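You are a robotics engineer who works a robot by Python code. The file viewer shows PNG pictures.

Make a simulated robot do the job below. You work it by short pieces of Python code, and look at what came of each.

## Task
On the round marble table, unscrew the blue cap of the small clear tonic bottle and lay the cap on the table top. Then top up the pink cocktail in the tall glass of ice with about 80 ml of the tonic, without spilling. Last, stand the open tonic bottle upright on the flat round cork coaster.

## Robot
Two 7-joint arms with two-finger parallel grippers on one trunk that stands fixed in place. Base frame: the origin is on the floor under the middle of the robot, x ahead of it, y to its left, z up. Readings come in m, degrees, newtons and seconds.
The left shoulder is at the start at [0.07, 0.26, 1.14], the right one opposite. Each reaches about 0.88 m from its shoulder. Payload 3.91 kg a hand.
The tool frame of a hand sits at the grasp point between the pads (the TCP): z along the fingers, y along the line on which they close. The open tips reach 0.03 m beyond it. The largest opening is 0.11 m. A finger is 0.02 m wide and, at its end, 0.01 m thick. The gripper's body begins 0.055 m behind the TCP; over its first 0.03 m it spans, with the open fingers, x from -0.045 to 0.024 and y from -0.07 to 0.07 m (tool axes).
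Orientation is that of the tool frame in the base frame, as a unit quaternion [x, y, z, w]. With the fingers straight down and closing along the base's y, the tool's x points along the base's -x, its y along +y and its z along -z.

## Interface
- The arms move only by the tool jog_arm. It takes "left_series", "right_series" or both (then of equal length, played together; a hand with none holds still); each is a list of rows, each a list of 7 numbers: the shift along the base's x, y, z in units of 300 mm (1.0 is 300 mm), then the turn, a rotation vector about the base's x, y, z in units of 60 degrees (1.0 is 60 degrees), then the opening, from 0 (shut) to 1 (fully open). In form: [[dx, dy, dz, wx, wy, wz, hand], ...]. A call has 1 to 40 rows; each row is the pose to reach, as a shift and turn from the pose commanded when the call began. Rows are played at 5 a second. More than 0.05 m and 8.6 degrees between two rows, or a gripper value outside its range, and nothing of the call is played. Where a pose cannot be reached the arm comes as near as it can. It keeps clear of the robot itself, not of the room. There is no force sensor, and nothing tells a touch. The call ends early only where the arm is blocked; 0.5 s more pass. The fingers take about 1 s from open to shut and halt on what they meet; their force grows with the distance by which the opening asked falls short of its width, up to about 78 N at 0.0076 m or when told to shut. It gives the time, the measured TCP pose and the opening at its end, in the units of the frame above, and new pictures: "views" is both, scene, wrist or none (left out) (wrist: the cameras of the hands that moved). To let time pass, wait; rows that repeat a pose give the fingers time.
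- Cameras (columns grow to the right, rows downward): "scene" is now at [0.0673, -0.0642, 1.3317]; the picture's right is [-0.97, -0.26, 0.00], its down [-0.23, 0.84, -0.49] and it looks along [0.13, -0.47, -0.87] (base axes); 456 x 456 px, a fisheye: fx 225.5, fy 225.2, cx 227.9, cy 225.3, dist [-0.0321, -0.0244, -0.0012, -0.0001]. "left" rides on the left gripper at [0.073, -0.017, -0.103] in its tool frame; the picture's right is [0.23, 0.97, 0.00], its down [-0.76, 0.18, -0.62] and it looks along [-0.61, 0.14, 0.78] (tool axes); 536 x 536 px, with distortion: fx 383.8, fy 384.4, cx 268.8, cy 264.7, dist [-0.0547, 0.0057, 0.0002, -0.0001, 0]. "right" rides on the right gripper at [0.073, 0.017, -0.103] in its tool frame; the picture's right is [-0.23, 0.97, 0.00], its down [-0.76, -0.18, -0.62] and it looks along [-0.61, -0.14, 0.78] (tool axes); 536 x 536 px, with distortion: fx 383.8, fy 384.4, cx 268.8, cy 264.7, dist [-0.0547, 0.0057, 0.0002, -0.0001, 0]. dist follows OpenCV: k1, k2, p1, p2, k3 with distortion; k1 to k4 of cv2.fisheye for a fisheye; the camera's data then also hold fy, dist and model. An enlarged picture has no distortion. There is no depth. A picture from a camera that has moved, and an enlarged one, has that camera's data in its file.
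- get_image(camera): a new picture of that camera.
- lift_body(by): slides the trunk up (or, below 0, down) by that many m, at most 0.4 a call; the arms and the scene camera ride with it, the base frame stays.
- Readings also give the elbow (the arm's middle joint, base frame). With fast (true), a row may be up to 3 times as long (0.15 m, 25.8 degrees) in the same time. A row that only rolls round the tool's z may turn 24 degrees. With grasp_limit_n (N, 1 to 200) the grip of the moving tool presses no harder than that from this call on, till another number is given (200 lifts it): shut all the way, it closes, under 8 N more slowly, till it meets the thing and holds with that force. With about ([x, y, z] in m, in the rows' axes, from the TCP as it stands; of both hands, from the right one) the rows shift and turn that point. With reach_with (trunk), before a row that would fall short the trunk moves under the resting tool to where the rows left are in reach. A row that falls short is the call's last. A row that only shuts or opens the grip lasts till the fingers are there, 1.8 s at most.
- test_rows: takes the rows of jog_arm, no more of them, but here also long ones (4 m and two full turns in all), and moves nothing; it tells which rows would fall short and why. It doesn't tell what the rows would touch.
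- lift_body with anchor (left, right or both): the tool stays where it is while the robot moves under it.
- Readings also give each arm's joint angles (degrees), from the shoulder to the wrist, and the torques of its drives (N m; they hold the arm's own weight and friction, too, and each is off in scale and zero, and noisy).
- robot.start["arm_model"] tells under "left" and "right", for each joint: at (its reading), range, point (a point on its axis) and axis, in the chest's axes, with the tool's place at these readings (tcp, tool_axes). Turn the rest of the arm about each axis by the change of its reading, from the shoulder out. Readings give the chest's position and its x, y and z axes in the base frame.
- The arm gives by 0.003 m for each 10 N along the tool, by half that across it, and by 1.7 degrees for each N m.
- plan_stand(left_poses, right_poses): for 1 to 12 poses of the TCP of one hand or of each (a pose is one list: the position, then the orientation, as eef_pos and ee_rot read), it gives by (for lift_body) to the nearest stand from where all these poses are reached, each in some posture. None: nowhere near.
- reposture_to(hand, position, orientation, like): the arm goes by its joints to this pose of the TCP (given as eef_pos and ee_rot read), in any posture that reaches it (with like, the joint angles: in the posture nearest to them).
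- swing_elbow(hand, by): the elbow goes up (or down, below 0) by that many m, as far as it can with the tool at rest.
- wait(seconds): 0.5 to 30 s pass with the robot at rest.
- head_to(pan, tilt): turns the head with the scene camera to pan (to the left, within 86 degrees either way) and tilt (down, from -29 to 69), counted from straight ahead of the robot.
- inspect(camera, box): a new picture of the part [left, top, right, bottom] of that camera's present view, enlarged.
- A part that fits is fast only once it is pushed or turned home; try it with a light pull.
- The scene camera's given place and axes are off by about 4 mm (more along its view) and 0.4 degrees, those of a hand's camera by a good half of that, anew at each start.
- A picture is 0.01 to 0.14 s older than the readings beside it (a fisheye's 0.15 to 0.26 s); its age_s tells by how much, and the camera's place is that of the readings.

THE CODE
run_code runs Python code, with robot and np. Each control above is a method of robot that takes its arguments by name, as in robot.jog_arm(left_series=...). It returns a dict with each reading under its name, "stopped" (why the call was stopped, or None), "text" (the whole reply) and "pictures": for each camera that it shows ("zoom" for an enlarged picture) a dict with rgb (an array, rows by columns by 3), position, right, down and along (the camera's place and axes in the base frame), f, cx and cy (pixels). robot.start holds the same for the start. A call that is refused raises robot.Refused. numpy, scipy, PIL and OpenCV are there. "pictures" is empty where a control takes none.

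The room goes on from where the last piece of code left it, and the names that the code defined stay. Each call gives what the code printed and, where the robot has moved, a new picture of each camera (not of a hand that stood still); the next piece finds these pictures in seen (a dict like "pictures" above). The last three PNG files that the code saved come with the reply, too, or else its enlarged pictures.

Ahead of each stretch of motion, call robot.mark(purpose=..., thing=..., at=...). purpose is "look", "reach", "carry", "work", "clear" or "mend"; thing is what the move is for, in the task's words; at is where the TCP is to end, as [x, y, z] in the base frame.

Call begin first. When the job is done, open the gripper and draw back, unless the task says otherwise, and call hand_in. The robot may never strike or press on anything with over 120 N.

Request:
begin()

```text
The code runs in /workdir/runs/start0.
t: 0.0
left_eef_pos: [0.5277, -0.0243, 1.1368]
left_ee_rot: [0.001, 1.0, 0.0, 0.0]
left_width: 0.11
left_joint angles: [143.3, -13.2, -135.7, 76.6, -38.7, 62.7, -172.0]
left_joint torques: [19.63, 8.28, 2.79, -7.34, -0.45, -0.29, 0.28]
left_elbow: [0.3062, 0.1527, 1.4177]
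right_eef_pos: [0.3695, -0.5135, 1.2303]
right_ee_rot: [0.0, 1.0, 0.0, 0.0]
right_width: 0.1102
right_joint angles: [-3.5, 146.7, 6.1, 95.0, -82.3, 56.2, 104.3]
right_joint torques: [8.21, 11.0, 3.87, -3.72, -0.14, -0.07, 0.12]
right_elbow: [0.1223, -0.465, 1.4579]
trunk travel left (down, up): [-0.65, 0.29]
chest position: [0.0007, -0.0001, 1.1399]
chest axes: [[1.0, 0.0002, -0.0001], [-0.0002, 1.0, 0.0002], [0.0001, -0.0002, 1.0]]
head pan, tilt: [-75.0, 61.0]
at 0 s; pictures: scene, right, left
```

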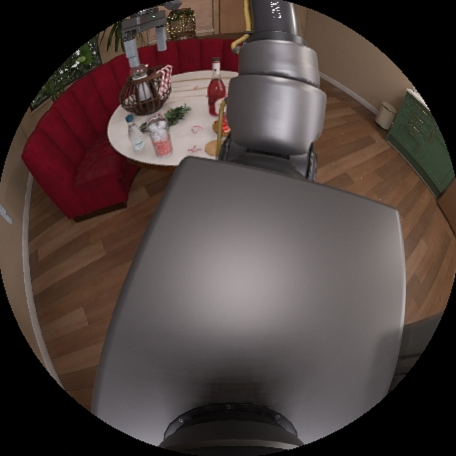

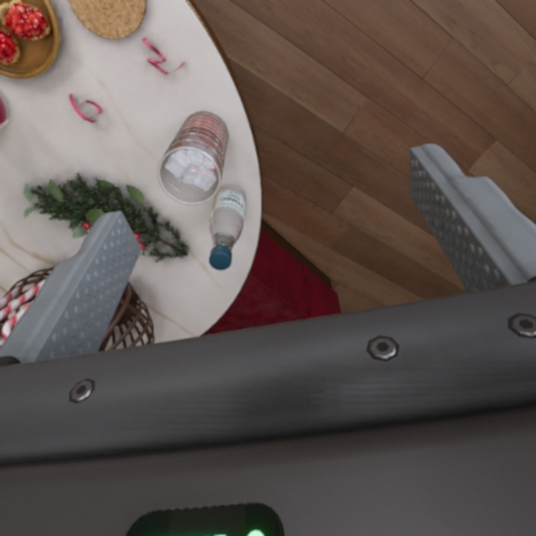

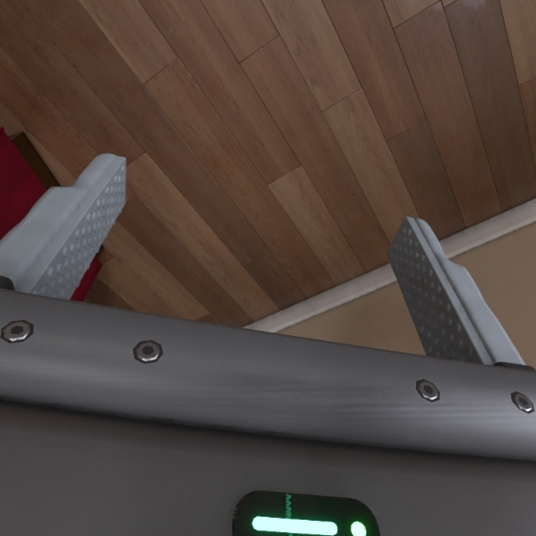

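```python
import numpy as np, cv2, json
from PIL import Image
print({k:(v if k not in('pictures','text') else None) for k,v in robot.start.items()})
for k,p in robot.start['pictures'].items():
    print(k,{a:b for a,b in p.items() if a!='rgb'})
z1=robot.inspect(camera='scene',box=[100,50,250,200])
z2=robot.inspect(camera='right',box=[130,100,310,280])
z3=robot.inspect(camera='right',box=[0,0,200,200])
for z in (z1,z2,z3):
    print({a:b for a,b in z['pictures']['zoom'].items() if a!='rgb'}, z['pictures']['zoom']['rgb'].shape)
```

```text
{'stopped': None, 'text': None, 't': 0.0, 'left_eef_pos': [0.5277, -0.0243, 1.1368], 'left_ee_rot': [0.001, 1.0, 0.0, 0.0], 'left_width': 0.11, 'left_joint angles': [143.3, -13.2, -135.7, 76.6, -38.7, 62.7, -172.0], 'left_joint torques': [19.63, 8.28, 2.79, -7.34, -0.45, -0.29, 0.28], 'left_elbow': [0.3062, 0.1527, 1.4177], 'right_eef_pos': [0.3695, -0.5135, 1.2303], 'right_ee_rot': [0.0, 1.0, 0.0, 0.0], 'right_width': 0.1102, 'right_joint angles': [-3.5, 146.7, 6.1, 95.0, -82.3, 56.2, 104.3], 'right_joint torques': [8.21, 11.0, 3.87, -3.72, -0.14, -0.07, 0.12], 'right_elbow': [0.1223, -0.465, 1.4579], 'trunk travel left (down, up)': [-0.65, 0.29], 'chest position': [0.0007, -0.0001, 1.1399], 'chest axes': [[1.0, 0.0002, -0.0001], [-0.0002, 1.0, 0.0002], [0.0001, -0.0002, 1.0]], 'head pan, tilt': [-75.0, 61.0], 'pictures': None, 'arm_model': {'left': {'at': [143.29, -13.15, -135.68, 76.58, -38.66, 62.67, -172.03], 'range': [[-66.0, 170.0], [-23.0, 147.0], [-147.0, 147.0], [2.0, 144.0], [-84.0, 84.0], [-115.0, 115.0], [-172.0, 172.0]], 'point': [[0.0698, 0.1881, 0.0], [0.0698, 0.2604, 0.0], [0.1359, 0.2346, 0.0887], [0.3049, 0.1533, 0.2783], [0.4584, -0.0145, 0.2227], [0.5266, -0.0241, 0.187], [0.5266, -0.0241, 0.132]], 'axis': [[0.0, -1.0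, 0.0002], [-0.8018, 0.0001, 0.5976], [-0.5819, 0.2273, -0.7808], [0.6575, 0.6966, -0.2872], [-0.4549, 0.0631, -0.8883], [0.1381, 0.9904, -0.0003], [0.0003, 0.0003, 1.0]], 'slides': [False, False, False, False, False, False, False], 'tcp': [0.5265, -0.0241, -0.003], 'tool_axes': [[-1.0, -0.0005, 0.0003], [-0.0005, 1.0, -0.0003], [-0.0003, -0.0003, -1.0]]}, 'right': {'at': [-3.46, 146.68, 6.13, 95.01, -82.33, 56.2, 104.3], 'range': [[-66.0, 170.0], [-23.0, 147.0], [-147.0, 147.0], [2.0, 144.0], [-84.0, 84.0], [-115.0, 115.0], [-172.0, 172.0]], 'point': [[0.0698, -0.1875, 0.0001], [0.0698, -0.2599, 0.0001], [0.0756, -0.3222, 0.0948], [0.1197, -0.4649, 0.3158], [0.3532, -0.4499, 0.3244], [0.3691, -0.5123, 0.2812], [0.3691, -0.5123, 0.2262]], 'axis': [[0.0, -1.0, 0.0002], [-0.9982, 0.0, 0.0601], [0.0502, -0.5492, 0.8342], [-0.0738, 0.8309, 0.5514], [0.137, -0.5393, 0.8309], [0.9691, 0.2466, 0.0003], [0.0003, 0.0001, -1.0]], 'slides': [False, False, False, False, False, False, False], 'tcp': [0.3692, -0.5123, 0.0912], 'tool_axes': [[-1.0, 0.0004, -0.0003], [0.0004, 1.0, 0.0001], [0.0003, 0.0001, -1.0]]}}}
scene {'position': array([ 0.0673, -0.0642,  1.3317]), 'right': array([-9.661e-01, -2.582e-01,  1.000e-04]), 'down': array([-0.2258,  0.8447, -0.4853]), 'along': array([ 0.1252, -0.4689, -0.8743]), 'f': 225.5, 'cx': 227.9, 'cy': 225.3, 'fy': 225.2, 'dist': array([-0.0321, -0.0244, -0.0012, -0.0001]), 'model': 'fisheye', 'age_s': 0.247}
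right {'position': array([ 0.2952, -0.4949,  1.3346]), 'right': array([2.275e-01, 9.738e-01, 7.000e-04]), 'down': array([ 0.7614, -0.1783,  0.6233]), 'along': array([ 0.6071, -0.1414, -0.7821]), 'f': 383.8, 'cx': 268.8, 'cy': 264.7, 'fy': 384.4, 'dist': array([-0.0547,  0.0057,  0.0002, -0.0001,  0.    ]), 'model': 'radial', 'age_s': 0.046}
left {'position': array([ 0.4532, -0.0425,  1.24  ]), 'right': array([-2.274e-01,  9.738e-01, -6.000e-04]), 'down': array([0.7616, 0.1782, 0.6231]), 'along': array([ 0.6069,  0.1411, -0.7822]), 'f': 383.8, 'cx': 268.8, 'cy': 264.7, 'fy': 384.4, 'dist': array([-0.0547,  0.0057,  0.0002, -0.0001,  0.    ]), 'model': 'radial', 'age_s': 0.038}
{'position': array([ 0.0673, -0.0642,  1.3317]), 'right': array([-9.661e-01, -2.582e-01,  1.000e-04]), 'down': array([-0.2258,  0.8447, -0.4853]), 'along': array([ 0.1252, -0.4689, -0.8743]), 'f': 372.4, 'cx': 384.9, 'cy': 498.1, 'age_s': 0.247} (456, 456, 3)
{'position': array([ 0.2952, -0.4949,  1.3346]), 'right': array([2.275e-01, 9.738e-01, 7.000e-04]), 'down': array([ 0.7614, -0.1783,  0.6233]), 'along': array([ 0.6071, -0.1414, -0.7821]), 'f': 1125.0, 'cx': 413.9, 'cy': 490.6, 'age_s': 0.046} (536, 536, 3)
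{'position': array([ 0.2952, -0.4949,  1.3346]), 'right': array([2.275e-01, 9.738e-01, 7.000e-04]), 'down': array([ 0.7614, -0.1783,  0.6233]), 'along': array([ 0.6071, -0.1414, -0.7821]), 'f': 958.8, 'cx': 708.3, 'cy': 697.3, 'age_s': 0.046} (536, 536, 3)
at 0 s; pictures: 002_zoom.png, 003_zoom.png, 004_zoom.png
```

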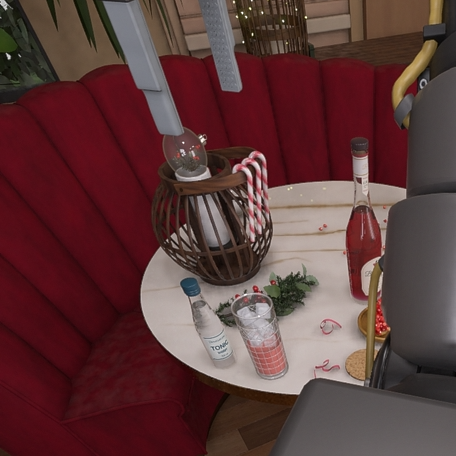

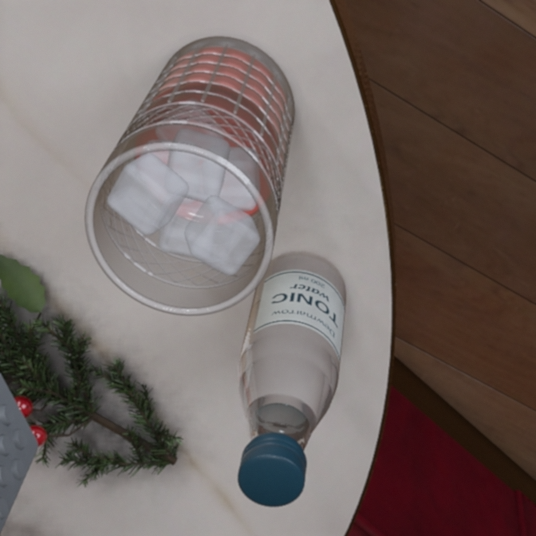

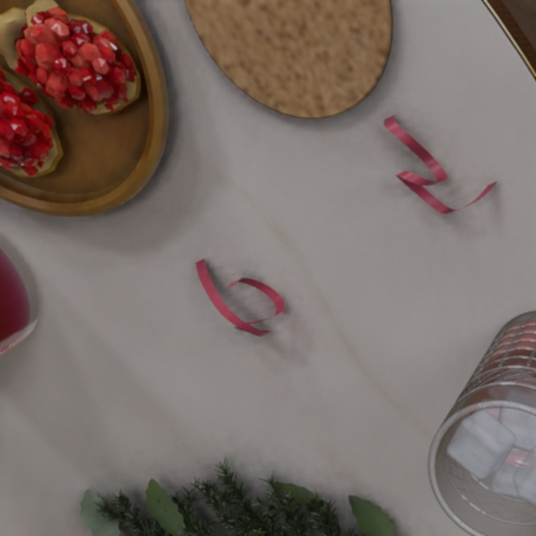

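```python
from scipy.spatial.transform import Rotation as R
import os
def ray(p,u,v):
    if p.get('model')=='fisheye':
        K=np.array([[p['f'],0,p['cx']],[0,p['fy'],p['cy']],[0,0,1.]])
        x,y=cv2.fisheye.undistortPoints(np.array([[[u,v]]],float),K,np.array(p['dist'],float)).ravel()
    elif p.get('model')=='radial':
        K=np.array([[p['f'],0,p['cx']],[0,p['fy'],p['cy']],[0,0,1.]])
        x,y=cv2.undistortPoints(np.array([[[u,v]]],float),K,np.array(p['dist'],float)).ravel()
    else:
        x,y=(u-p['cx'])/p['f'],(v-p['cy'])/p['f']
    d=x*np.array(p['right'])+y*np.array(p['down'])+np.array(p['along'])
    return np.array(p['position'],float),d/np.linalg.norm(d)
def proj(p,X):
    X=np.atleast_2d(np.array(X,float))-np.array(p['position'])
    C=np.stack([X@np.array(p['right']),X@np.array(p['down']),X@np.array(p['along'])],1)
    if p.get('model')=='fisheye':
        K=np.array([[p['f'],0,p['cx']],[0,p['fy'],p['cy']],[0,0,1.]])
        return cv2.fisheye.projectPoints(C[None],np.zeros(3),np.zeros(3),K,np.array(p['dist'],float))[0].reshape(-1,2)
    if p.get('model')=='radial':
        K=np.array([[p['f'],0,p['cx']],[0,p['fy'],p['cy']],[0,0,1.]])
        return cv2.projectPoints(C,np.zeros(3),np.zeros(3),K,np.array(p['dist'],float))[0].reshape(-1,2)
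    return np.stack([p['f']*C[:,0]/C[:,2]+p['cx'],p['f']*C[:,1]/C[:,2]+p['cy']],1)
def tri(*rs):
    A=np.zeros((3,3));b=np.zeros(3)
    for o,d in rs:
        M=np.eye(3)-np.outer(d,d);A+=M;b+=M@o
    X=np.linalg.solve(A,b)
    return X,[float(np.linalg.norm(np.cross(X-o,d))) for o,d in rs]
def onz(p,u,v,z):
    o,d=ray(p,u,v);return o+d*(z-o[2])/d[2]
def zoom(cam,box):
    return robot.inspect(camera=cam,box=[int(b) for b in box])['pictures']['zoom']
def save(p,name,s=2,grid=0):
    im=p['rgb'] if isinstance(p,dict) else p
    im=cv2.resize(np.ascontiguousarray(im),None,fx=s,fy=s,interpolation=cv2.INTER_CUBIC)
    Image.fromarray(im).save(name)
np.set_printoptions(precision=4,suppress=True)
Z1,Z2,Z3=[z['pictures']['zoom'] for z in (z1,z2,z3)]
S1=zoom('scene',[115,100,191,176]); save(S1,'s1.png')
S2=zoom('scene',[170,100,246,176]); save(S2,'s2.png')
R1=zoom('right',[175,180,270,275]); save(R1,'r1.png')
```

```text
at 0 s; pictures: s1.png, s2.png, r1.png
```

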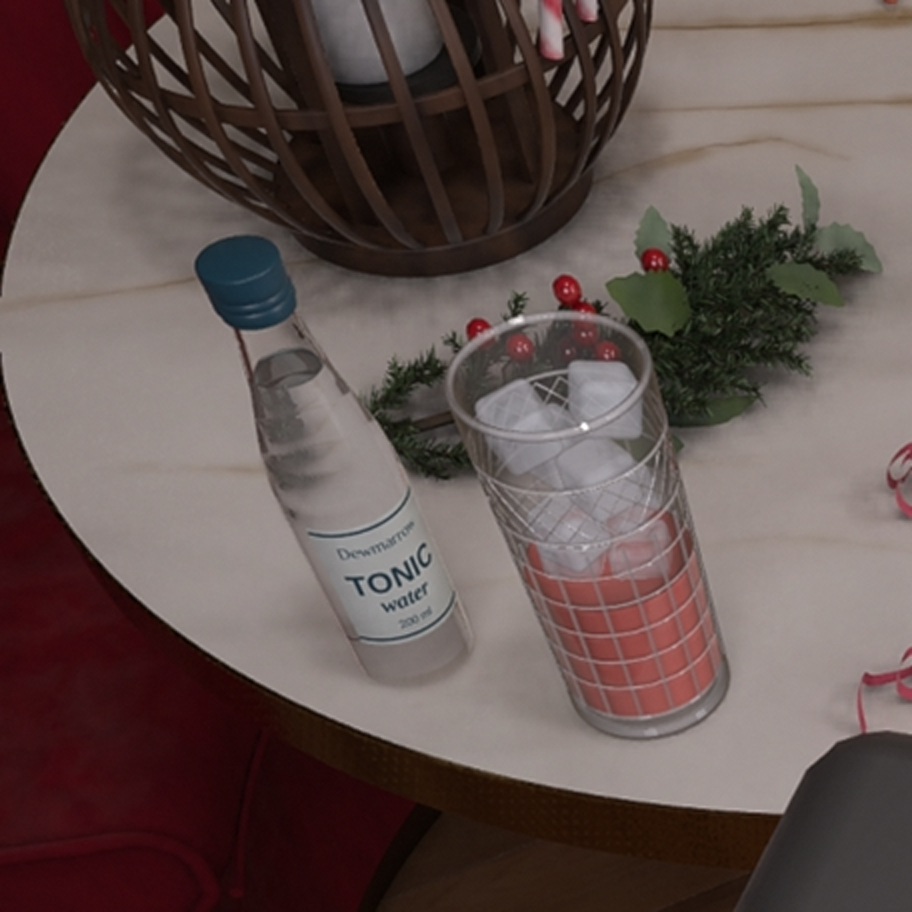

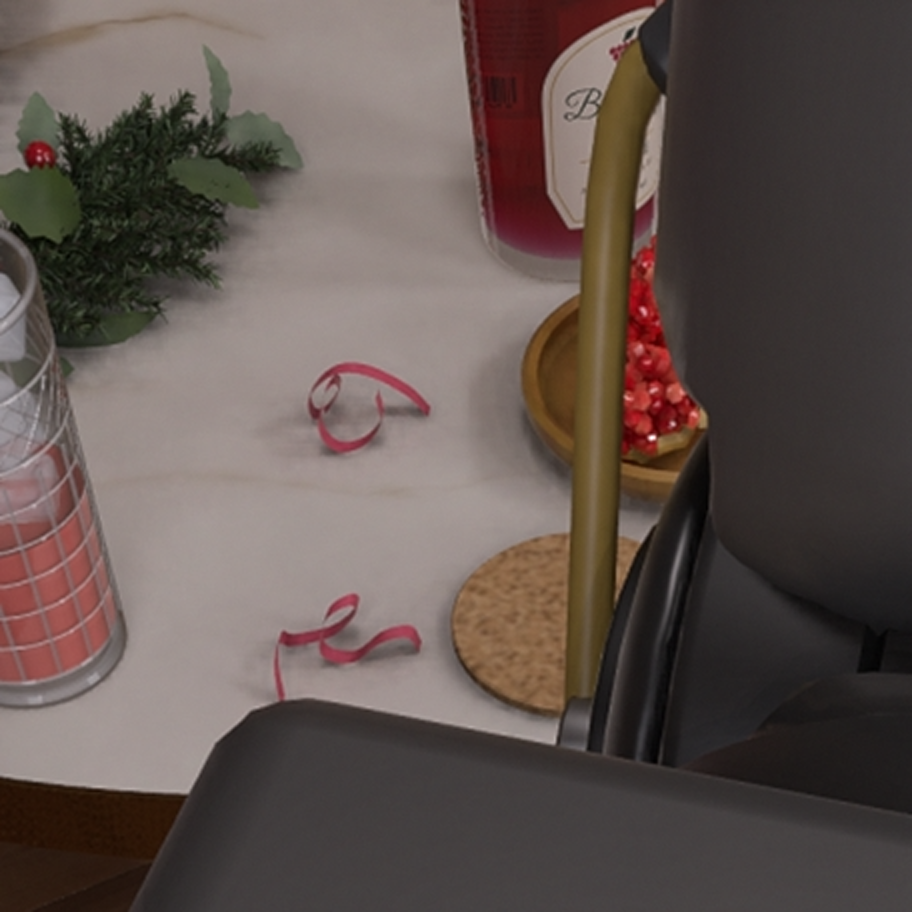

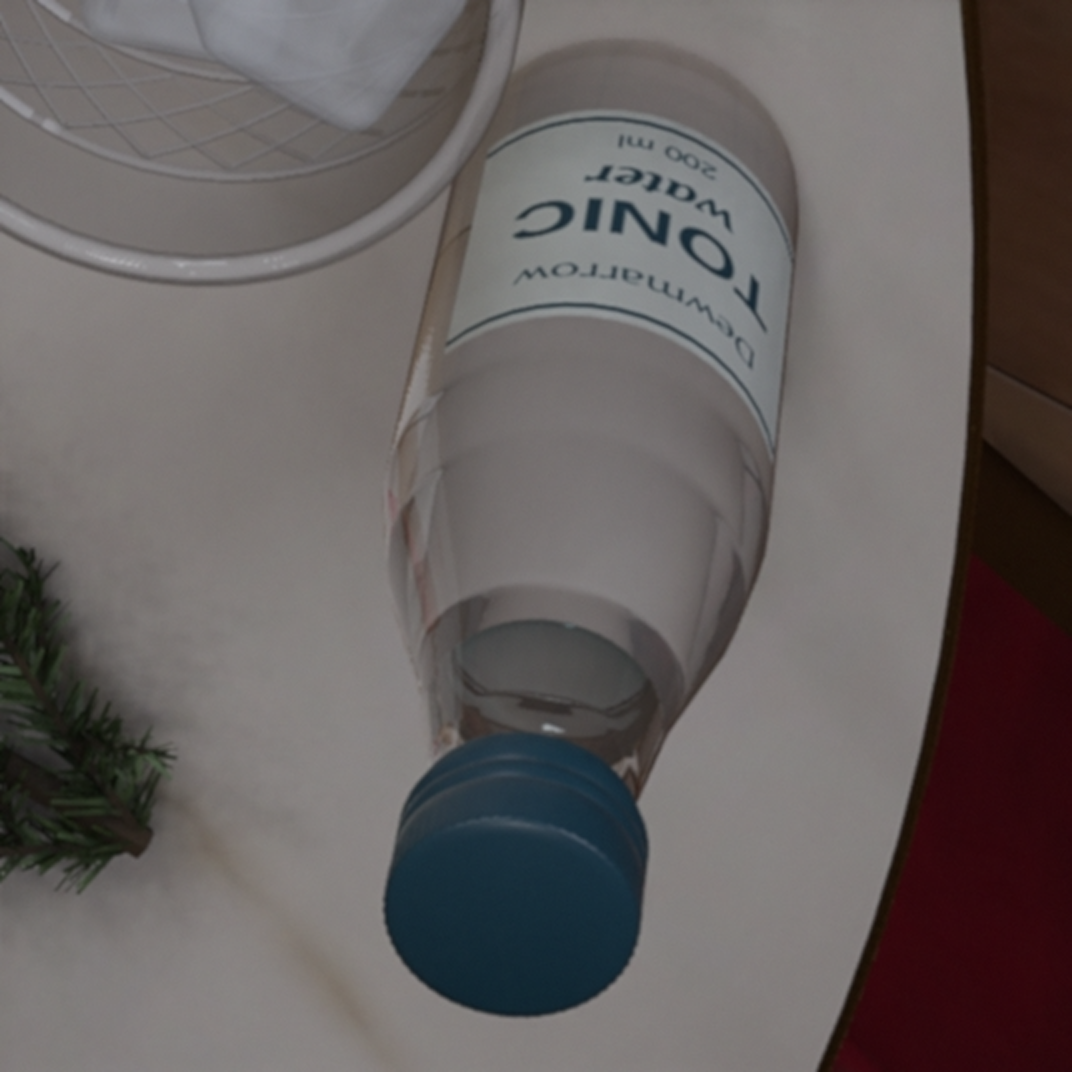

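```python
def h(p,u,v,s=2): return ray(p,(u+.5)/s-.5,(v+.5)/s-.5)
print('cap top',tri(h(S1,237,262),h(R1,513,917)))
print('rim',tri(h(S1,550,376),ray(Z2,180,228)))
print('ribbon end A',tri(h(S2,428,411),ray(Z3,201,262)))
print('ribbon end B',tri(h(S2,418,648),ray(Z3,388,121)))
print('twig end', h(R1,145,842))
print('label 2', tri(h(S1,402,625),h(R1,708,168)))
print('label TONIC N', tri(h(S1,393,571),h(R1,643,222)))
print('berry', tri(h(S1,478,329),ray(Z2,38,435)))
for z in (0.74,0.76,0.78):
    print(z,'coaster',onz(Z3,310,118,z),onz(Z3,392,30,z),onz(Z3,185,5,z), onz(S2,226,312,z))
```

```text
cap top (array([ 0.5966, -0.6332,  0.9203]), [0.0007699553482416844, 0.0007699553482416783])
rim (array([ 0.4796, -0.6385,  0.8913]), [0.001996128336279775, 0.0019961283362800062])
ribbon end A (array([ 0.3758, -0.814 ,  0.7414]), [0.0024804834546985005, 0.002480483454698443])
ribbon end B (array([ 0.3352, -0.6784,  0.74  ]), [0.0026391132195155635, 0.002639113219515651])
twig end (array([ 0.2952, -0.4949,  1.3346]), array([ 0.5267, -0.3358, -0.7809]))
label 2 (array([ 0.5774, -0.6117,  0.775 ]), [0.001718012165185133, 0.0017180121651853932])
label TONIC N (array([ 0.5725, -0.6172,  0.7997]), [0.0030790838594081994, 0.003079083859408328])
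berry (array([ 0.6323, -0.8055,  0.7821]), [0.001752594559609185, 0.0017525945596091844])
0.74 coaster [ 0.3222 -0.7197  0.74  ] [ 0.2962 -0.6604  0.74  ] [ 0.263  -0.7574  0.74  ] [ 0.3284 -0.6929  0.74  ]
0.76 coaster [ 0.3213 -0.7122  0.76  ] [ 0.2962 -0.6549  0.76  ] [ 0.264  -0.7486  0.76  ] [ 0.3195 -0.6717  0.76  ]
0.78 coaster [ 0.3204 -0.7046  0.78  ] [ 0.2962 -0.6493  0.78  ] [ 0.2651 -0.7397  0.78  ] [ 0.3107 -0.6504  0.78  ]
at 0 s; pictures: none, as the robot has not moved
```

```python
P0=robot.start['pictures']
pts=[onz(P0['right'],*q,0.74) for q in [(188,2),(225,60),(250,125),(261,190),(255,255),(232,305),(205,333)]]
pts+=[onz(Z1,*q,0.74) for q in [(141,290),(150,262),(147,322),(175,358),(230,384),(290,393),(300,183),(350,181),(400,186)]]
pts=np.array(pts);print(pts)
from scipy.optimize import least_squares
r=least_squares(lambda c:np.hypot(pts[:,0]-c[0],pts[:,1]-c[1])-c[2],[.3,-1,.4]);print(r.x,r.fun)
TC=r.x
def topview(p,z,xr=(-0.2,0.9),yr=(-1.5,-0.4),res=0.001):
    xs=np.arange(xr[1],xr[0],-res);ys=np.arange(yr[1],yr[0],-res)
    Y,X=np.meshgrid(ys,xs)
    uv=proj(p,np.stack([X.ravel(),Y.ravel(),np.full(X.size,z)],1)).astype(np.float32).reshape(X.shape+(2,))
    im=cv2.remap(np.ascontiguousarray(p['rgb']),uv[...,0],uv[...,1],cv2.INTER_CUBIC)
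    for x in np.arange(np.ceil(xr[0]*10)/10,xr[1],0.1):
        r_=int((xr[1]-x)/res);cv2.line(im,(0,r_),(im.shape[1],r_),(0,255,255),1);cv2.putText(im,'%.1f'%x,(2,r_-2),0,0.5,(255,255,0))
    for y in np.arange(np.ceil(yr[0]*10)/10,yr[1],0.1):
        c_=int((yr[1]-y)/res);cv2.line(im,(c_,0),(c_,im.shape[0]),(0,255,255),1);cv2.putText(im,'%.1f'%y,(c_+2,14),0,0.5,(255,255,0))
    return im
save(topview(Z1,0.74),'t1.png',1)
RR=zoom('right',[0,0,350,350])
save(topview(RR,0.74,xr=(0.15,0.85),yr=(-1.1,-0.45),res=0.0007),'t2.png',1)
```

```text
[[ 0.3061 -0.6054  0.74  ]
 [ 0.3846 -0.5787  0.74  ]
 [ 0.4818 -0.568   0.74  ]
 [ 0.5941 -0.5782  0.74  ]
 [ 0.7272 -0.623   0.74  ]
 [ 0.847  -0.7053  0.74  ]
 [ 0.9197 -0.7922  0.74  ]
 [ 0.9346 -0.8213  0.74  ]
 [ 0.9838 -0.9429  0.74  ]
 [ 0.8464 -0.7096  0.74  ]
 [ 0.7128 -0.6126  0.74  ]
 [ 0.5535 -0.57    0.74  ]
 [ 0.4165 -0.579   0.74  ]
 [ 0.7519 -1.4995  0.74  ]
 [ 0.5909 -1.5579  0.74  ]
 [ 0.4156 -1.5667  0.74  ]]
[ 0.4991 -1.0685  0.501 ] [ 0.0007  0.002  -0.0002 -0.0016 -0.0005  0.0019  0.0022 -0.0003 -0.0004
 -0.0016  0.0025  0.0004 -0.0046 -0.0014 -0.0031  0.0041]
at 0 s; pictures: t1.png, t2.png
```

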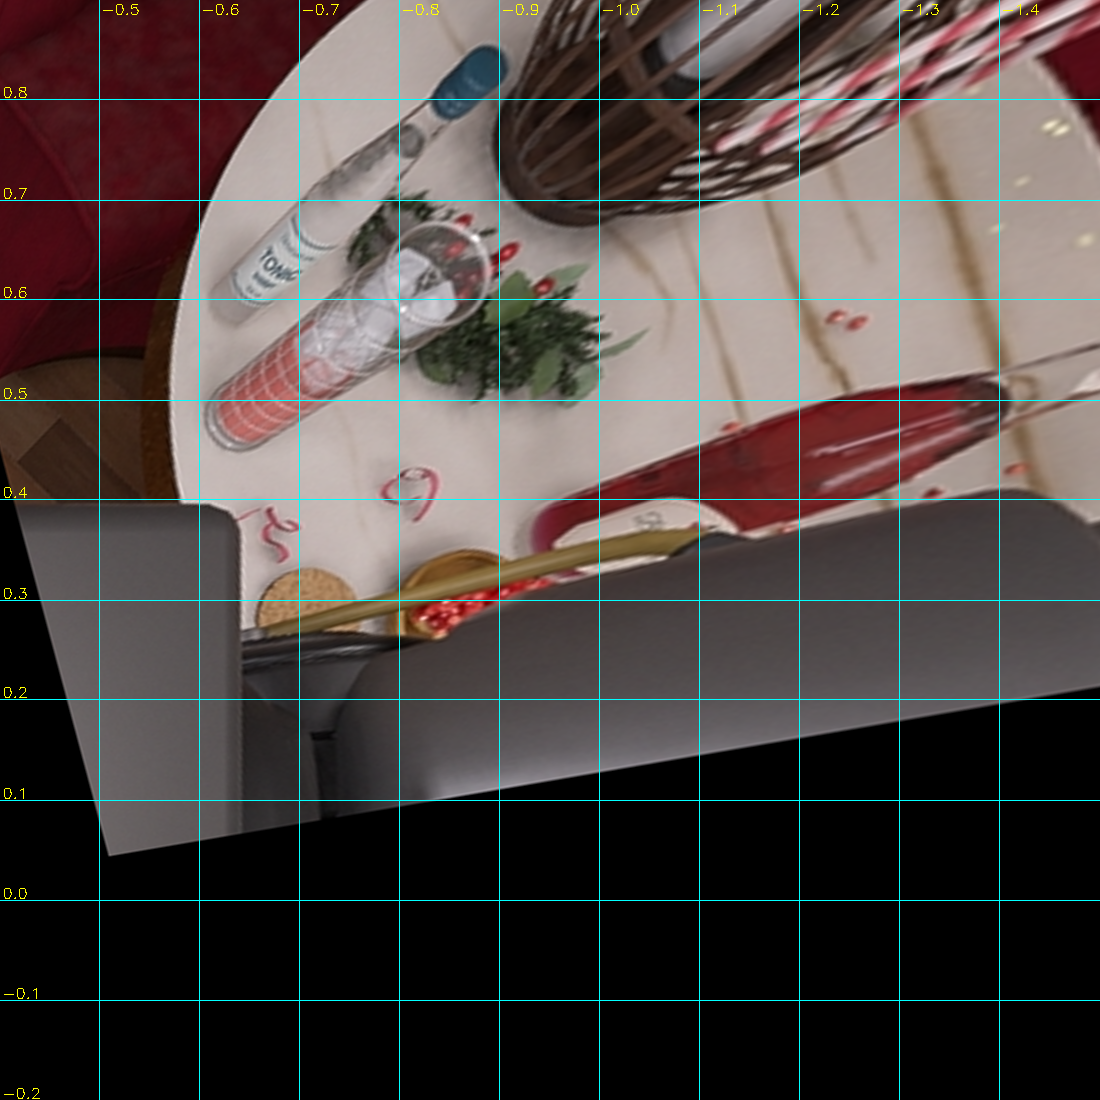

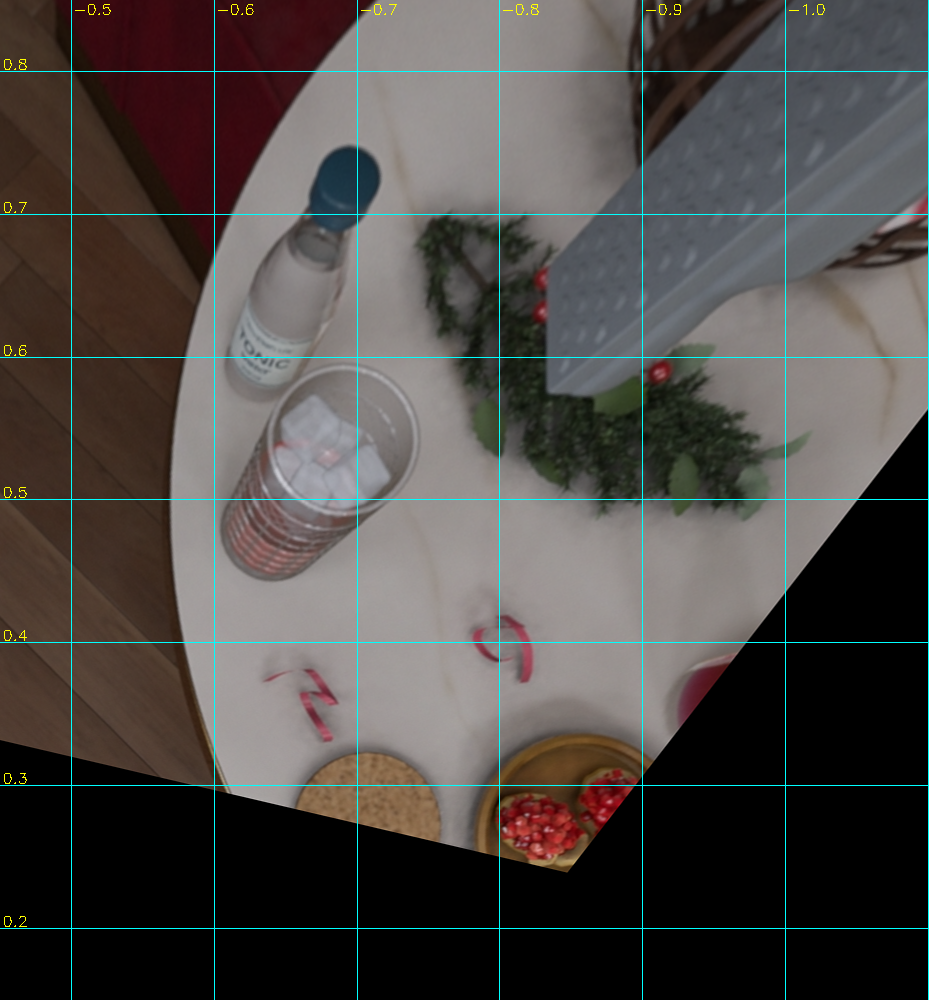

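```python
AM=robot.start['arm_model']
def fk(side,q,cz=1.14,full=False):
    m=AM[side];Rm=np.eye(3);t=np.zeros(3);pts=[];axs=[]
    for i in range(7):
        a=np.array(m['axis'][i]);a=a/np.linalg.norm(a);p=np.array(m['point'][i])
        pts.append(Rm@p+t);axs.append(Rm@a)
        Ri=R.from_rotvec(a*np.radians(q[i]-m['at'][i])).as_matrix()
        t=Rm@(p-Ri@p)+t;Rm=Rm@Ri
    off=np.array([0.0007,0,cz])
    P=Rm@np.array(m['tcp'])+t+off;Ro=Rm@np.array(m['tool_axes']).T
    if full: return P,Ro,np.array(pts)+off,np.array(axs)
    return P,Ro
for s in('left','right'):
    P,Ro,pts,axs=fk(s,np.zeros(7),full=True);print(s,P,'\n',Ro,'\n',pts,'\n',axs)
def circ(c,r,z,n=90):
    t=np.linspace(0,2*np.pi,n);return np.stack([c[0]+r*np.cos(t),c[1]+r*np.sin(t),np.full(n,z)],1)
def overlay(p,curves,name,s=2):
    im=cv2.resize(np.ascontiguousarray(p['rgb']),None,fx=s,fy=s,interpolation=cv2.INTER_CUBIC)
    for cv in curves:
        uv=(proj(p,cv)+.5)*s-.5
        cv2.polylines(im,[np.round(uv*16).astype(np.int32)],False,(0,255,0),1,cv2.LINE_AA,4)
    Image.fromarray(im).save(name)
B=np.array([0.5966,-0.633]);G=np.array([0.4796,-0.6385])
cs=[circ(B,0.015,0.9203),circ(B,0.015,0.902),circ(B,0.026,0.742),circ(B,0.026,0.84),circ(G,0.038,0.891),circ(G,0.035,0.741)]
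overlay(S1,cs,'o1.png');overlay(Z2,cs,'o2.png')
```

```text
left [0.0707 0.2603 0.2619] 
 [[-1.      0.      0.0002]
 [ 0.      1.     -0.0002]
 [-0.0002 -0.0002 -1.    ]] 
 [[0.0705 0.1881 1.14  ]
 [0.0705 0.2604 1.14  ]
 [0.0705 0.2604 1.0264]
 [0.1016 0.2603 0.7615]
 [0.0706 0.2603 0.5295]
 [0.0707 0.2604 0.4519]
 [0.0707 0.2603 0.3969]] 
 [[ 0.     -1.      0.0002]
 [ 1.     -0.      0.0002]
 [-0.0002  0.0002  1.    ]
 [ 0.0001 -1.      0.0001]
 [ 1.      0.0001  0.0001]
 [ 0.     -1.      0.0003]
 [-0.0002  0.0002  1.    ]]
right [ 0.0708 -0.2602  0.262 ] 
 [[-1.      0.0001  0.0001]
 [ 0.0001  1.     -0.0003]
 [-0.0001 -0.0003 -1.    ]] 
 [[ 0.0705 -0.1875  1.1401]
 [ 0.0705 -0.2599  1.1401]
 [ 0.0706 -0.26    1.0266]
 [ 0.1016 -0.26    0.7617]
 [ 0.0706 -0.2601  0.5296]
 [ 0.0707 -0.2601  0.452 ]
 [ 0.0707 -0.2601  0.397 ]] 
 [[ 0.     -1.      0.0002]
 [-1.     -0.     -0.0003]
 [ 0.0002 -0.0001 -1.    ]
 [-0.     -1.      0.0002]
 [-1.      0.0001 -0.0002]
 [-0.0001 -1.      0.0003]
 [ 0.0001 -0.0003 -1.    ]]
at 0 s; pictures: o1.png, o2.png
```

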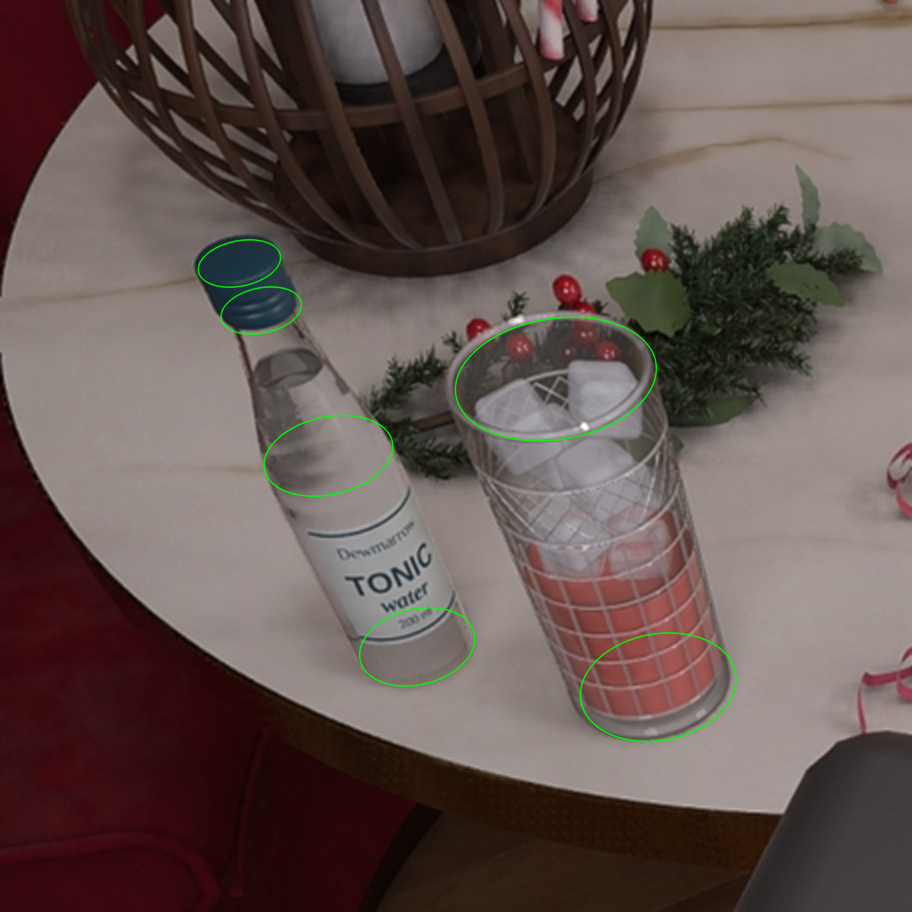

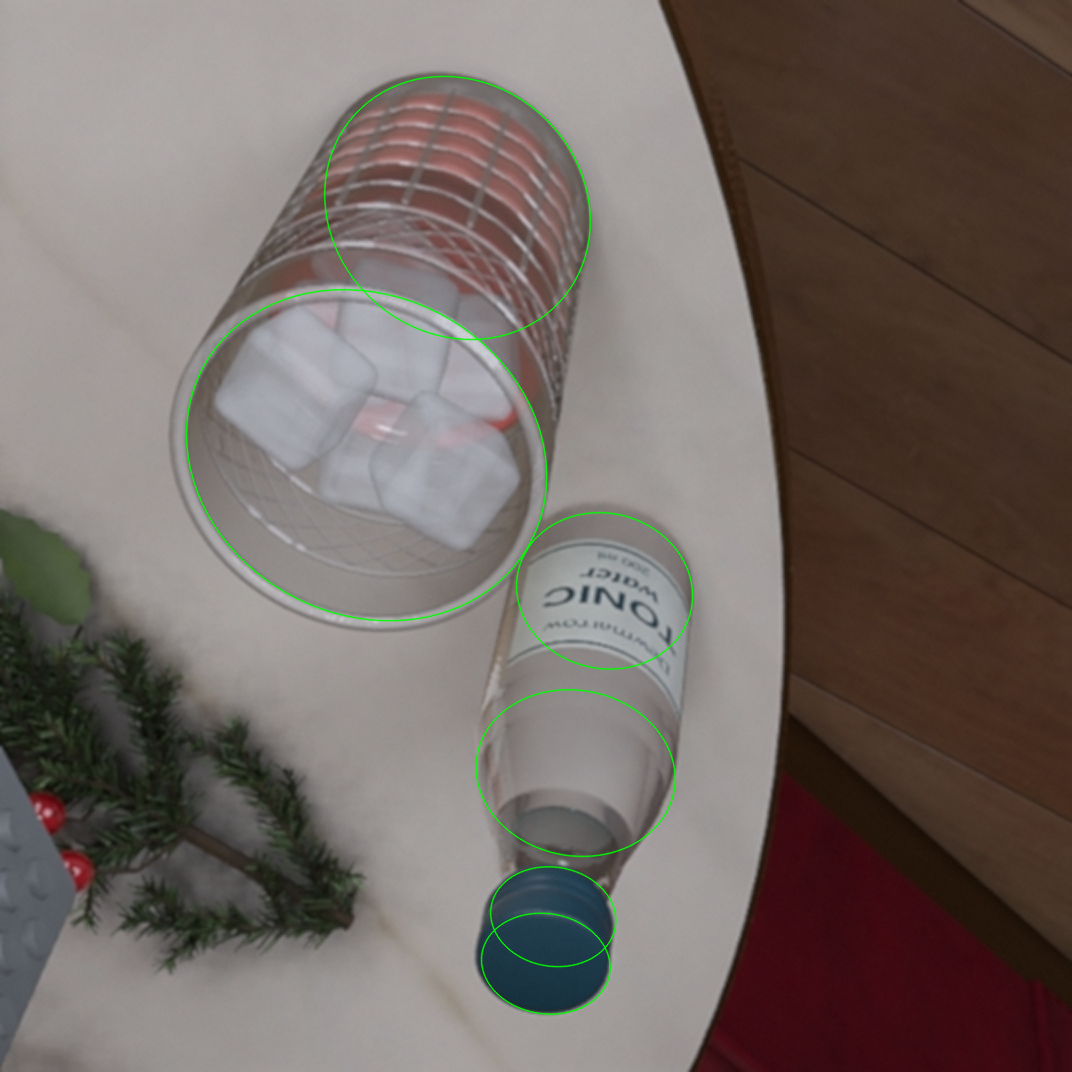

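```python
LIM=np.array(AM['right']['range'])
def fastmodel(side):
    P,Ro,pts,axs=fk(side,np.zeros(7),cz=0,full=True)
    return P,Ro,pts,axs
FM={s:fastmodel(s) for s in('left','right')}
def rod(a,t):
    K=np.array([[0,-a[2],a[1]],[a[2],0,-a[0]],[-a[1],a[0],0]]);return np.eye(3)+np.sin(t)*K+(1-np.cos(t))*K@K
def fk2(side,q,cz=1.14):
    P,Ro,p0,a0=FM[side];Rm=np.eye(3);t=np.zeros(3);pts=np.zeros((7,3));axs=np.zeros((7,3))
    for i in range(7):
        pts[i]=Rm@p0[i]+t;axs[i]=Rm@a0[i]
        Ri=rod(a0[i],np.radians(q[i]));t=Rm@(p0[i]-Ri@p0[i])+t;Rm=Rm@Ri
    o=np.array([0,0,cz]);return Rm@P+t+o,Rm@Ro,pts+o,axs
def ik(side,P,Ro,q0,cz=1.14,it=60,center=0.0):
    q=np.array(q0,float);mid=LIM.mean(1);hw=(LIM[:,1]-LIM[:,0])/2
    for k in range(it):
        p,r,pts,axs=fk2(side,q,cz)
        e=np.r_[P-p,0.3*R.from_matrix(Ro@r.T).as_rotvec()]
        if np.linalg.norm(e)<2e-4 and (center==0 or k>it//2):break
        J=np.r_[np.cross(axs,p-pts).T,0.3*axs.T]
        free=np.ones(7,bool)
        for _ in range(3):
            Jf=J*free
            Ji=Jf.T@np.linalg.inv(Jf@Jf.T+1e-4*np.eye(6))
            dq=np.degrees(Ji@e)
            if center and k<=it//2:
                g=-((q-mid)/hw)**5*center*free;dq+=(np.eye(7)-Ji@Jf)@g
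            hit=((q+dq<LIM[:,0])&(q<=LIM[:,0]+1e-6))|((q+dq>LIM[:,1])&(q>=LIM[:,1]-1e-6))
            if not (hit&free).any():break
            free&=~hit
        m=np.abs(dq).max()
        if m>20:dq*=20/m
        q=np.clip(q+dq,LIM[:,0],LIM[:,1])
    p,r,pts,axs=fk2(side,q,cz)
    return q,np.linalg.norm(np.r_[P-p,0.3*R.from_matrix(Ro@r.T).as_rotvec()]),pts[3]
def margin(q): return np.minimum(q-LIM[:,0],LIM[:,1]-q).min()
def side_R(yaw,pitch=0,up=1):
    y,p=np.radians([yaw,pitch]);z=np.array([np.cos(y)*np.cos(p),np.sin(y)*np.cos(p),-np.sin(p)])
    x=np.array([np.cos(y)*np.sin(p),np.sin(y)*np.sin(p),np.cos(p)])*up
    return np.stack([x,np.cross(z,x),z],1)
def down_R(yaw): return R.from_euler('z',yaw,degrees=True).as_matrix()@np.diag([-1.,1,-1])
rng=np.random.default_rng(0)
def sols(side,P,Ro,n=12,cz=1.14):
    out=[]
    for i in range(n):
        q,e,el=ik(side,np.array(P),Ro,rng.uniform(LIM[:,0],LIM[:,1])*0.8,cz,center=10)
        if e<1e-3 and not any(np.abs(q-o[0]).max()<15 for o in out): out.append((q,el))
    return sorted(out,key=lambda o:-margin(o[0]))
def show(tag,side,P,Ro,cz=1.14,k=3):
    print(tag)
    for q,el in sols(side,P,Ro,cz=cz)[:k]: print('   ',q.round(0),'m%.0f'%margin(q),el.round(2))
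import time;t0=time.time()
for up in(1,-1):
    show(f'left hold up{up}','left',[.48,-.25,.85],side_R(-75,0,up))
    show(f'right take up{up}','right',[.48,-.25,.89],side_R(25,0,up))
    show(f'coaster up{up}','right',[.275,-.707,.815],side_R(-58,0,up))
    a=np.array([np.cos(np.radians(-58)),np.sin(np.radians(-58)),0])
    show(f'pour up{up}','right',[.37,-.71,.90],rod(a,np.radians(-80))@side_R(-58,0,up))
print(time.time()-t0)
```

```text
left hold up1
    [  54.    0.  -97.   80.   16.   -2. -125.] m23 [0.37 0.23 0.91]
    [  41.   -1.  -75.   81.   -3.   -1. -140.] m22 [0.33 0.23 0.86]
right take up1
    [  35.   62.  -93.  130.   54.  -18. -145.] m14 [ 0.19 -0.58  0.97]
    [  19.   60.  -70.  130.   43.  -17. -145.] m14 [ 0.15 -0.57  0.94]
    [  -9.    9.   19.  130.  -44.  -18. -148.] m14 [ 0.04 -0.33  0.77]
coaster up1
    [ -35.   28.   19.  109.   48.  -20. -151.] m21 [-0.1  -0.45  0.85]
    [ -39.   41.    4.  107.   67.  -26. -145.] m17 [-0.08 -0.51  0.9 ]
    [ -25.   12.   39.  110.   23.  -16. -160.] m12 [-0.07 -0.36  0.8 ]
pour up1
    [-21.  36.  17. 114.  51. -37. 117.] m30 [-0.01 -0.49  0.85]
    [-12.  21.  32. 115.  31. -33. 109.] m29 [ 0.02 -0.41  0.79]
    [  0.   7.  50. 115.   9. -31. 100.] m29 [ 0.09 -0.33  0.77]
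left hold up-1
    [ 51.   0. -93.  80.  13.  -2.  53.] m23 [0.37 0.23 0.9 ]
    [ 38.  -2. -70.  81.  -8.  -1.  36.] m21 [0.31 0.22 0.85]
    [ 26. -10. -45.  79. -30.  -6.  17.] m13 [0.25 0.17 0.82]
right take up-1
    [-10.  12.  16. 130. -40. -17.  32.] m14 [ 0.04 -0.35  0.77]
    [  0.  53. -40. 130.  24. -17.  34.] m14 [ 0.09 -0.55  0.9 ]
    [-12.  27.  -1. 130. -17. -17.  33.] m14 [ 0.03 -0.43  0.8 ]
coaster up-1
    [-36.  30.  17. 109.  51. -21.  30.] m30 [-0.1  -0.46  0.86]
    [-19.   5.  49. 111.  11. -15.  15.] m28 [-0.03 -0.32  0.78]
    [ -8.  -2.  65. 111.  -7. -15.   9.] m21 [ 0.03 -0.28  0.76]
pour up-1
    [-17.  28.  24. 114.  41. -35. -67.] m30 [ 0.   -0.45  0.82]
    [ 35.  -5.  94. 114. -36. -34. -99.] m18 [ 0.29 -0.26  0.83]
    [ -61.  122.  -17.  115.   -8. -100.  100.] m5 [ 0.25 -0.59  1.21]
4.81957483291626
at 0 s; pictures: none, as the robot has not moved
```

```python
st=robot.start
CMD={s:(np.array(st[s+'_eef_pos']),R.from_quat(st[s+'_ee_rot']).as_matrix()) for s in('left','right')}
def row(side,P,Ro,w,prev=None):
    P0_,R0_=CMD[side]
    rv=R.from_matrix(Ro@R0_.T).as_rotvec()
    if prev is not None:
        n=np.linalg.norm(rv)
        if n>1e-6:
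            c=[rv,rv/n*(n-2*np.pi),rv/n*(n+2*np.pi)];rv=min(c,key=lambda v:np.linalg.norm(v-np.array(prev[3:6])*np.pi/3))
    return [float(v) for v in np.r_[(np.array(P)-P0_)/0.3,rv/(np.pi/3),np.clip(w/0.11,0,1)]]
def rows_of(side,poses):
    out=[];prev=[0]*7
    for P,Ro,w in poses:
        prev=row(side,P,Ro,w,prev);out.append(prev)
    return out
def test(side,poses):
    try:
        r=robot.test_rows(**{side+'_series':rows_of(side,poses)});print(r['text']);return r
    except robot.Refused as e: print('REFUSED',e)
def follow(side,q,poses,cz=1.14,center=0,n=12,verbose=True):
    P,Ro,_,_=fk2(side,q,cz)
    for Pn,Rn,w in poses:
        rv=R.from_matrix(Rn@Ro.T).as_rotvec();worst=0
        for s in np.linspace(0,1,n+1)[1:]:
            q,e,el=ik(side,P+(np.array(Pn)-P)*s,R.from_rotvec(rv*s).as_matrix()@Ro,q,cz,it=14,center=center);worst=max(worst,e)
        P,Ro=np.array(Pn),Rn
        if verbose: print(np.round(Pn,3),q.round(0),'err %.3f'%worst,el.round(2))
    return q
H=np.array([0.54,-0.17])
seq=[([*B,1.0],down_R(0),.06),([*B,.932],down_R(0),.06),([*B,.99],down_R(0),0),([*H,1.0],down_R(0),0)]
q=follow('right',st['right_joint angles'],seq);q=follow('right',st['right_joint angles'],seq,center=3)
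r=test('right',seq);print({k:v for k,v in r.items() if k!='text'})
seqL=[([H[0],H[1]+0.13,.84],side_R(-95),.09),([*H,.84],side_R(-95),.09)]
follow('left',st['left_joint angles'],seqL,center=3)
r=test('left',seqL)
```

```text
[ 0.597 -0.633  1.   ] [-63. 147.   4.  40. -49.  66. 105.] err 0.000 [ 0.37 -0.46  1.26]
[ 0.597 -0.633  0.932] [-66. 144.   4.  47. -34.  58. 118.] err 0.000 [ 0.37 -0.48  1.24]
[ 0.597 -0.633  0.99 ] [-61. 147.  -1.  46. -36.  64. 117.] err 0.000 [ 0.36 -0.47  1.27]
[ 0.54 -0.17  1.  ] [-66. 147.  82. 107. -84.  19. 164.] err 0.062 [ 0.38 -0.44  1.27]
[ 0.597 -0.633  1.   ] [-62. 147.   2.  42. -45.  66. 109.] err 0.000 [ 0.37 -0.47  1.26]
[ 0.597 -0.633  0.932] [-66. 144.   4.  47. -34.  58. 118.] err 0.000 [ 0.37 -0.48  1.24]
[ 0.597 -0.633  0.99 ] [-61. 147.  -1.  46. -36.  64. 117.] err 0.000 [ 0.36 -0.47  1.27]
[ 0.54 -0.17  1.  ] [-66. 147.  78. 107. -78.  18. 165.] err 0.057 [ 0.38 -0.44  1.27]
right hand would fall short: row 1, 4 (row 1: joint 2 at its end (1 is at the shoulder); short by 0.009 m and 0.0 degrees; another posture of the arm reaches the last pose; with reach_with the robot looks for a place from which the rows are in reach)
{'stopped': None, 'right hand would fall short': 'row 1, 4 (row 1: joint 2 at its end (1 is at the shoulder); short by 0.009 m and 0.0 degrees; another posture of the arm reaches the last pose; with reach_with the robot looks for a place from which the rows are in reach)', 'pictures': {}}
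[ 0.54 -0.04  0.84] [  60.   23.  -92.   76.   -1.   41. -122.] err 0.000 [0.38 0.38 0.96]
[ 0.54 -0.17  0.84] [  60.    5.  -94.   63.    2.   37. -119.] err 0.000 [0.4  0.26 0.95]
every row is in reach
at 0 s; pictures: scene
```

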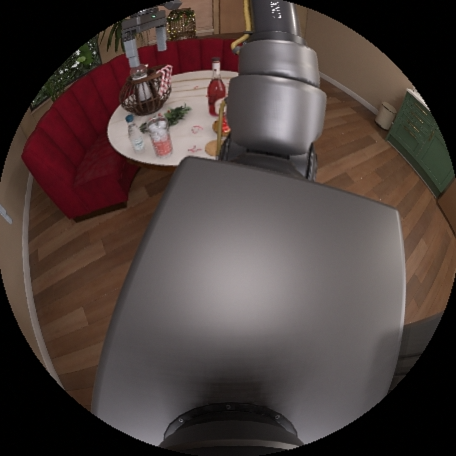

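```python
q0=np.array(st['right_joint angles'])
def jpath(side,qa,qb,n=11):
    return [fk2(side,qa+(qb-qa)*s) for s in np.linspace(0,1,n)]
PRE=np.array([0.585,-0.625,1.02])
for yaw in (0,-45,-90,45):
    print('yaw',yaw)
    for q,el in sols('right',PRE,down_R(yaw),n=14)[:5]:
        ps=jpath('right',q0,q);T=np.array([p[0] for p in ps]);d=T[-1]-T[0];d/=np.linalg.norm(d)
        dev=np.linalg.norm(np.cross(T-T[0],d),axis=1).max()
        print('  ',q.round(0),'m%.0f'%margin(q),el.round(2),'dev %.2f minz %.2f miny %.2f'%(dev,T[:,2].min(),T[:,1].min()))
for yaw in (0,-45,-90,-135):
    show('H yaw %d'%yaw,'right',[*H,0.99],down_R(yaw))
```

```text
yaw 0
   [ 116.   33.  140.   33.   69.   64. -158.] m7 [ 0.36 -0.48  1.25] dev 0.64 minz 0.90 miny -0.89
   [-57. 147.   2.  48. -47.  63. 109.] m0 [ 0.35 -0.47  1.29] dev 0.03 minz 1.02 miny -0.62
   [  94.   29.  -23.    2.   76. -111. -105.] m0 [ 0.4  -0.43  1.19] dev 0.52 minz 0.99 miny -1.06
   [  93.   41.   22.    4.  -77. -115.   35.] m0 [ 0.35 -0.52  1.18] dev 0.39 minz 0.98 miny -0.93
   [124.  28. 147.  53.  31.  64. 168.] m0 [ 0.35 -0.45  1.3 ] dev 0.62 minz 0.90 miny -0.84
yaw -45
   [ 118.   31.  139.   40.   62.   63. -121.] m8 [ 0.36 -0.47  1.27] dev 0.64 minz 0.90 miny -0.87
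   [-58. 147.   5.  46. -52.  63. 149.] m0 [ 0.36 -0.47  1.28] dev 0.03 minz 1.02 miny -0.62
   [  94.   29.  -23.    2.   76. -111.  -60.] m0 [ 0.4  -0.43  1.19] dev 0.52 minz 0.99 miny -1.06
   [  94.   41.   18.    2.  -76. -111.   80.] m0 [ 0.35 -0.52  1.19] dev 0.39 minz 0.98 miny -0.93
   [ -65.  147.  -40.   33.   69.   65. -113.] m0 [ 0.36 -0.48  1.25] dev 0.09 minz 1.02 miny -0.64
yaw -90
   [119.  30. 139.  43.  58.  63. -80.] m8 [ 0.36 -0.47  1.27] dev 0.63 minz 0.90 miny -0.87
   [  93.   41.   21.    3.  -76. -113.  125.] m1 [ 0.35 -0.52  1.19] dev 0.39 minz 0.98 miny -0.93
   [-65. 147. -39.  31.  70.  65. -67.] m0 [ 0.36 -0.48  1.25] dev 0.09 minz 1.02 miny -0.64
   [ -56.  147.   -0.   50.  -43.   63. -158.] m0 [ 0.35 -0.47  1.29] dev 0.03 minz 1.02 miny -0.63
   [  94.   29.  -23.    2.   76. -111.  -15.] m0 [ 0.4  -0.43  1.19] dev 0.52 minz 0.99 miny -1.06
yaw 45
   [-56. 147.   0.  50. -43.  63.  67.] m0 [ 0.35 -0.47  1.29] dev 0.03 minz 1.02 miny -0.62
   [  94.   41.   18.    2.  -76. -111.  -10.] m0 [ 0.35 -0.52  1.19] dev 0.39 minz 0.98 miny -0.93
   [  94.   29.  -23.    2.   76. -111. -150.] m0 [ 0.4  -0.43  1.19] dev 0.52 minz 0.99 miny -1.06
H yaw 0
    [ 117.   20. -113.   97.  -74.   24.  165.] m7 [ 0.4  -0.36  1.3 ]
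H yaw -45
H yaw -90
    [ 120.   19. -119.   98.  -68.   26. -103.] m16 [ 0.39 -0.36  1.31]
H yaw -135
    [ 120.   19. -118.   98.  -69.   26.  -58.] m15 [ 0.39 -0.36  1.31]
at 0 s; pictures: none, as the robot has not moved
```

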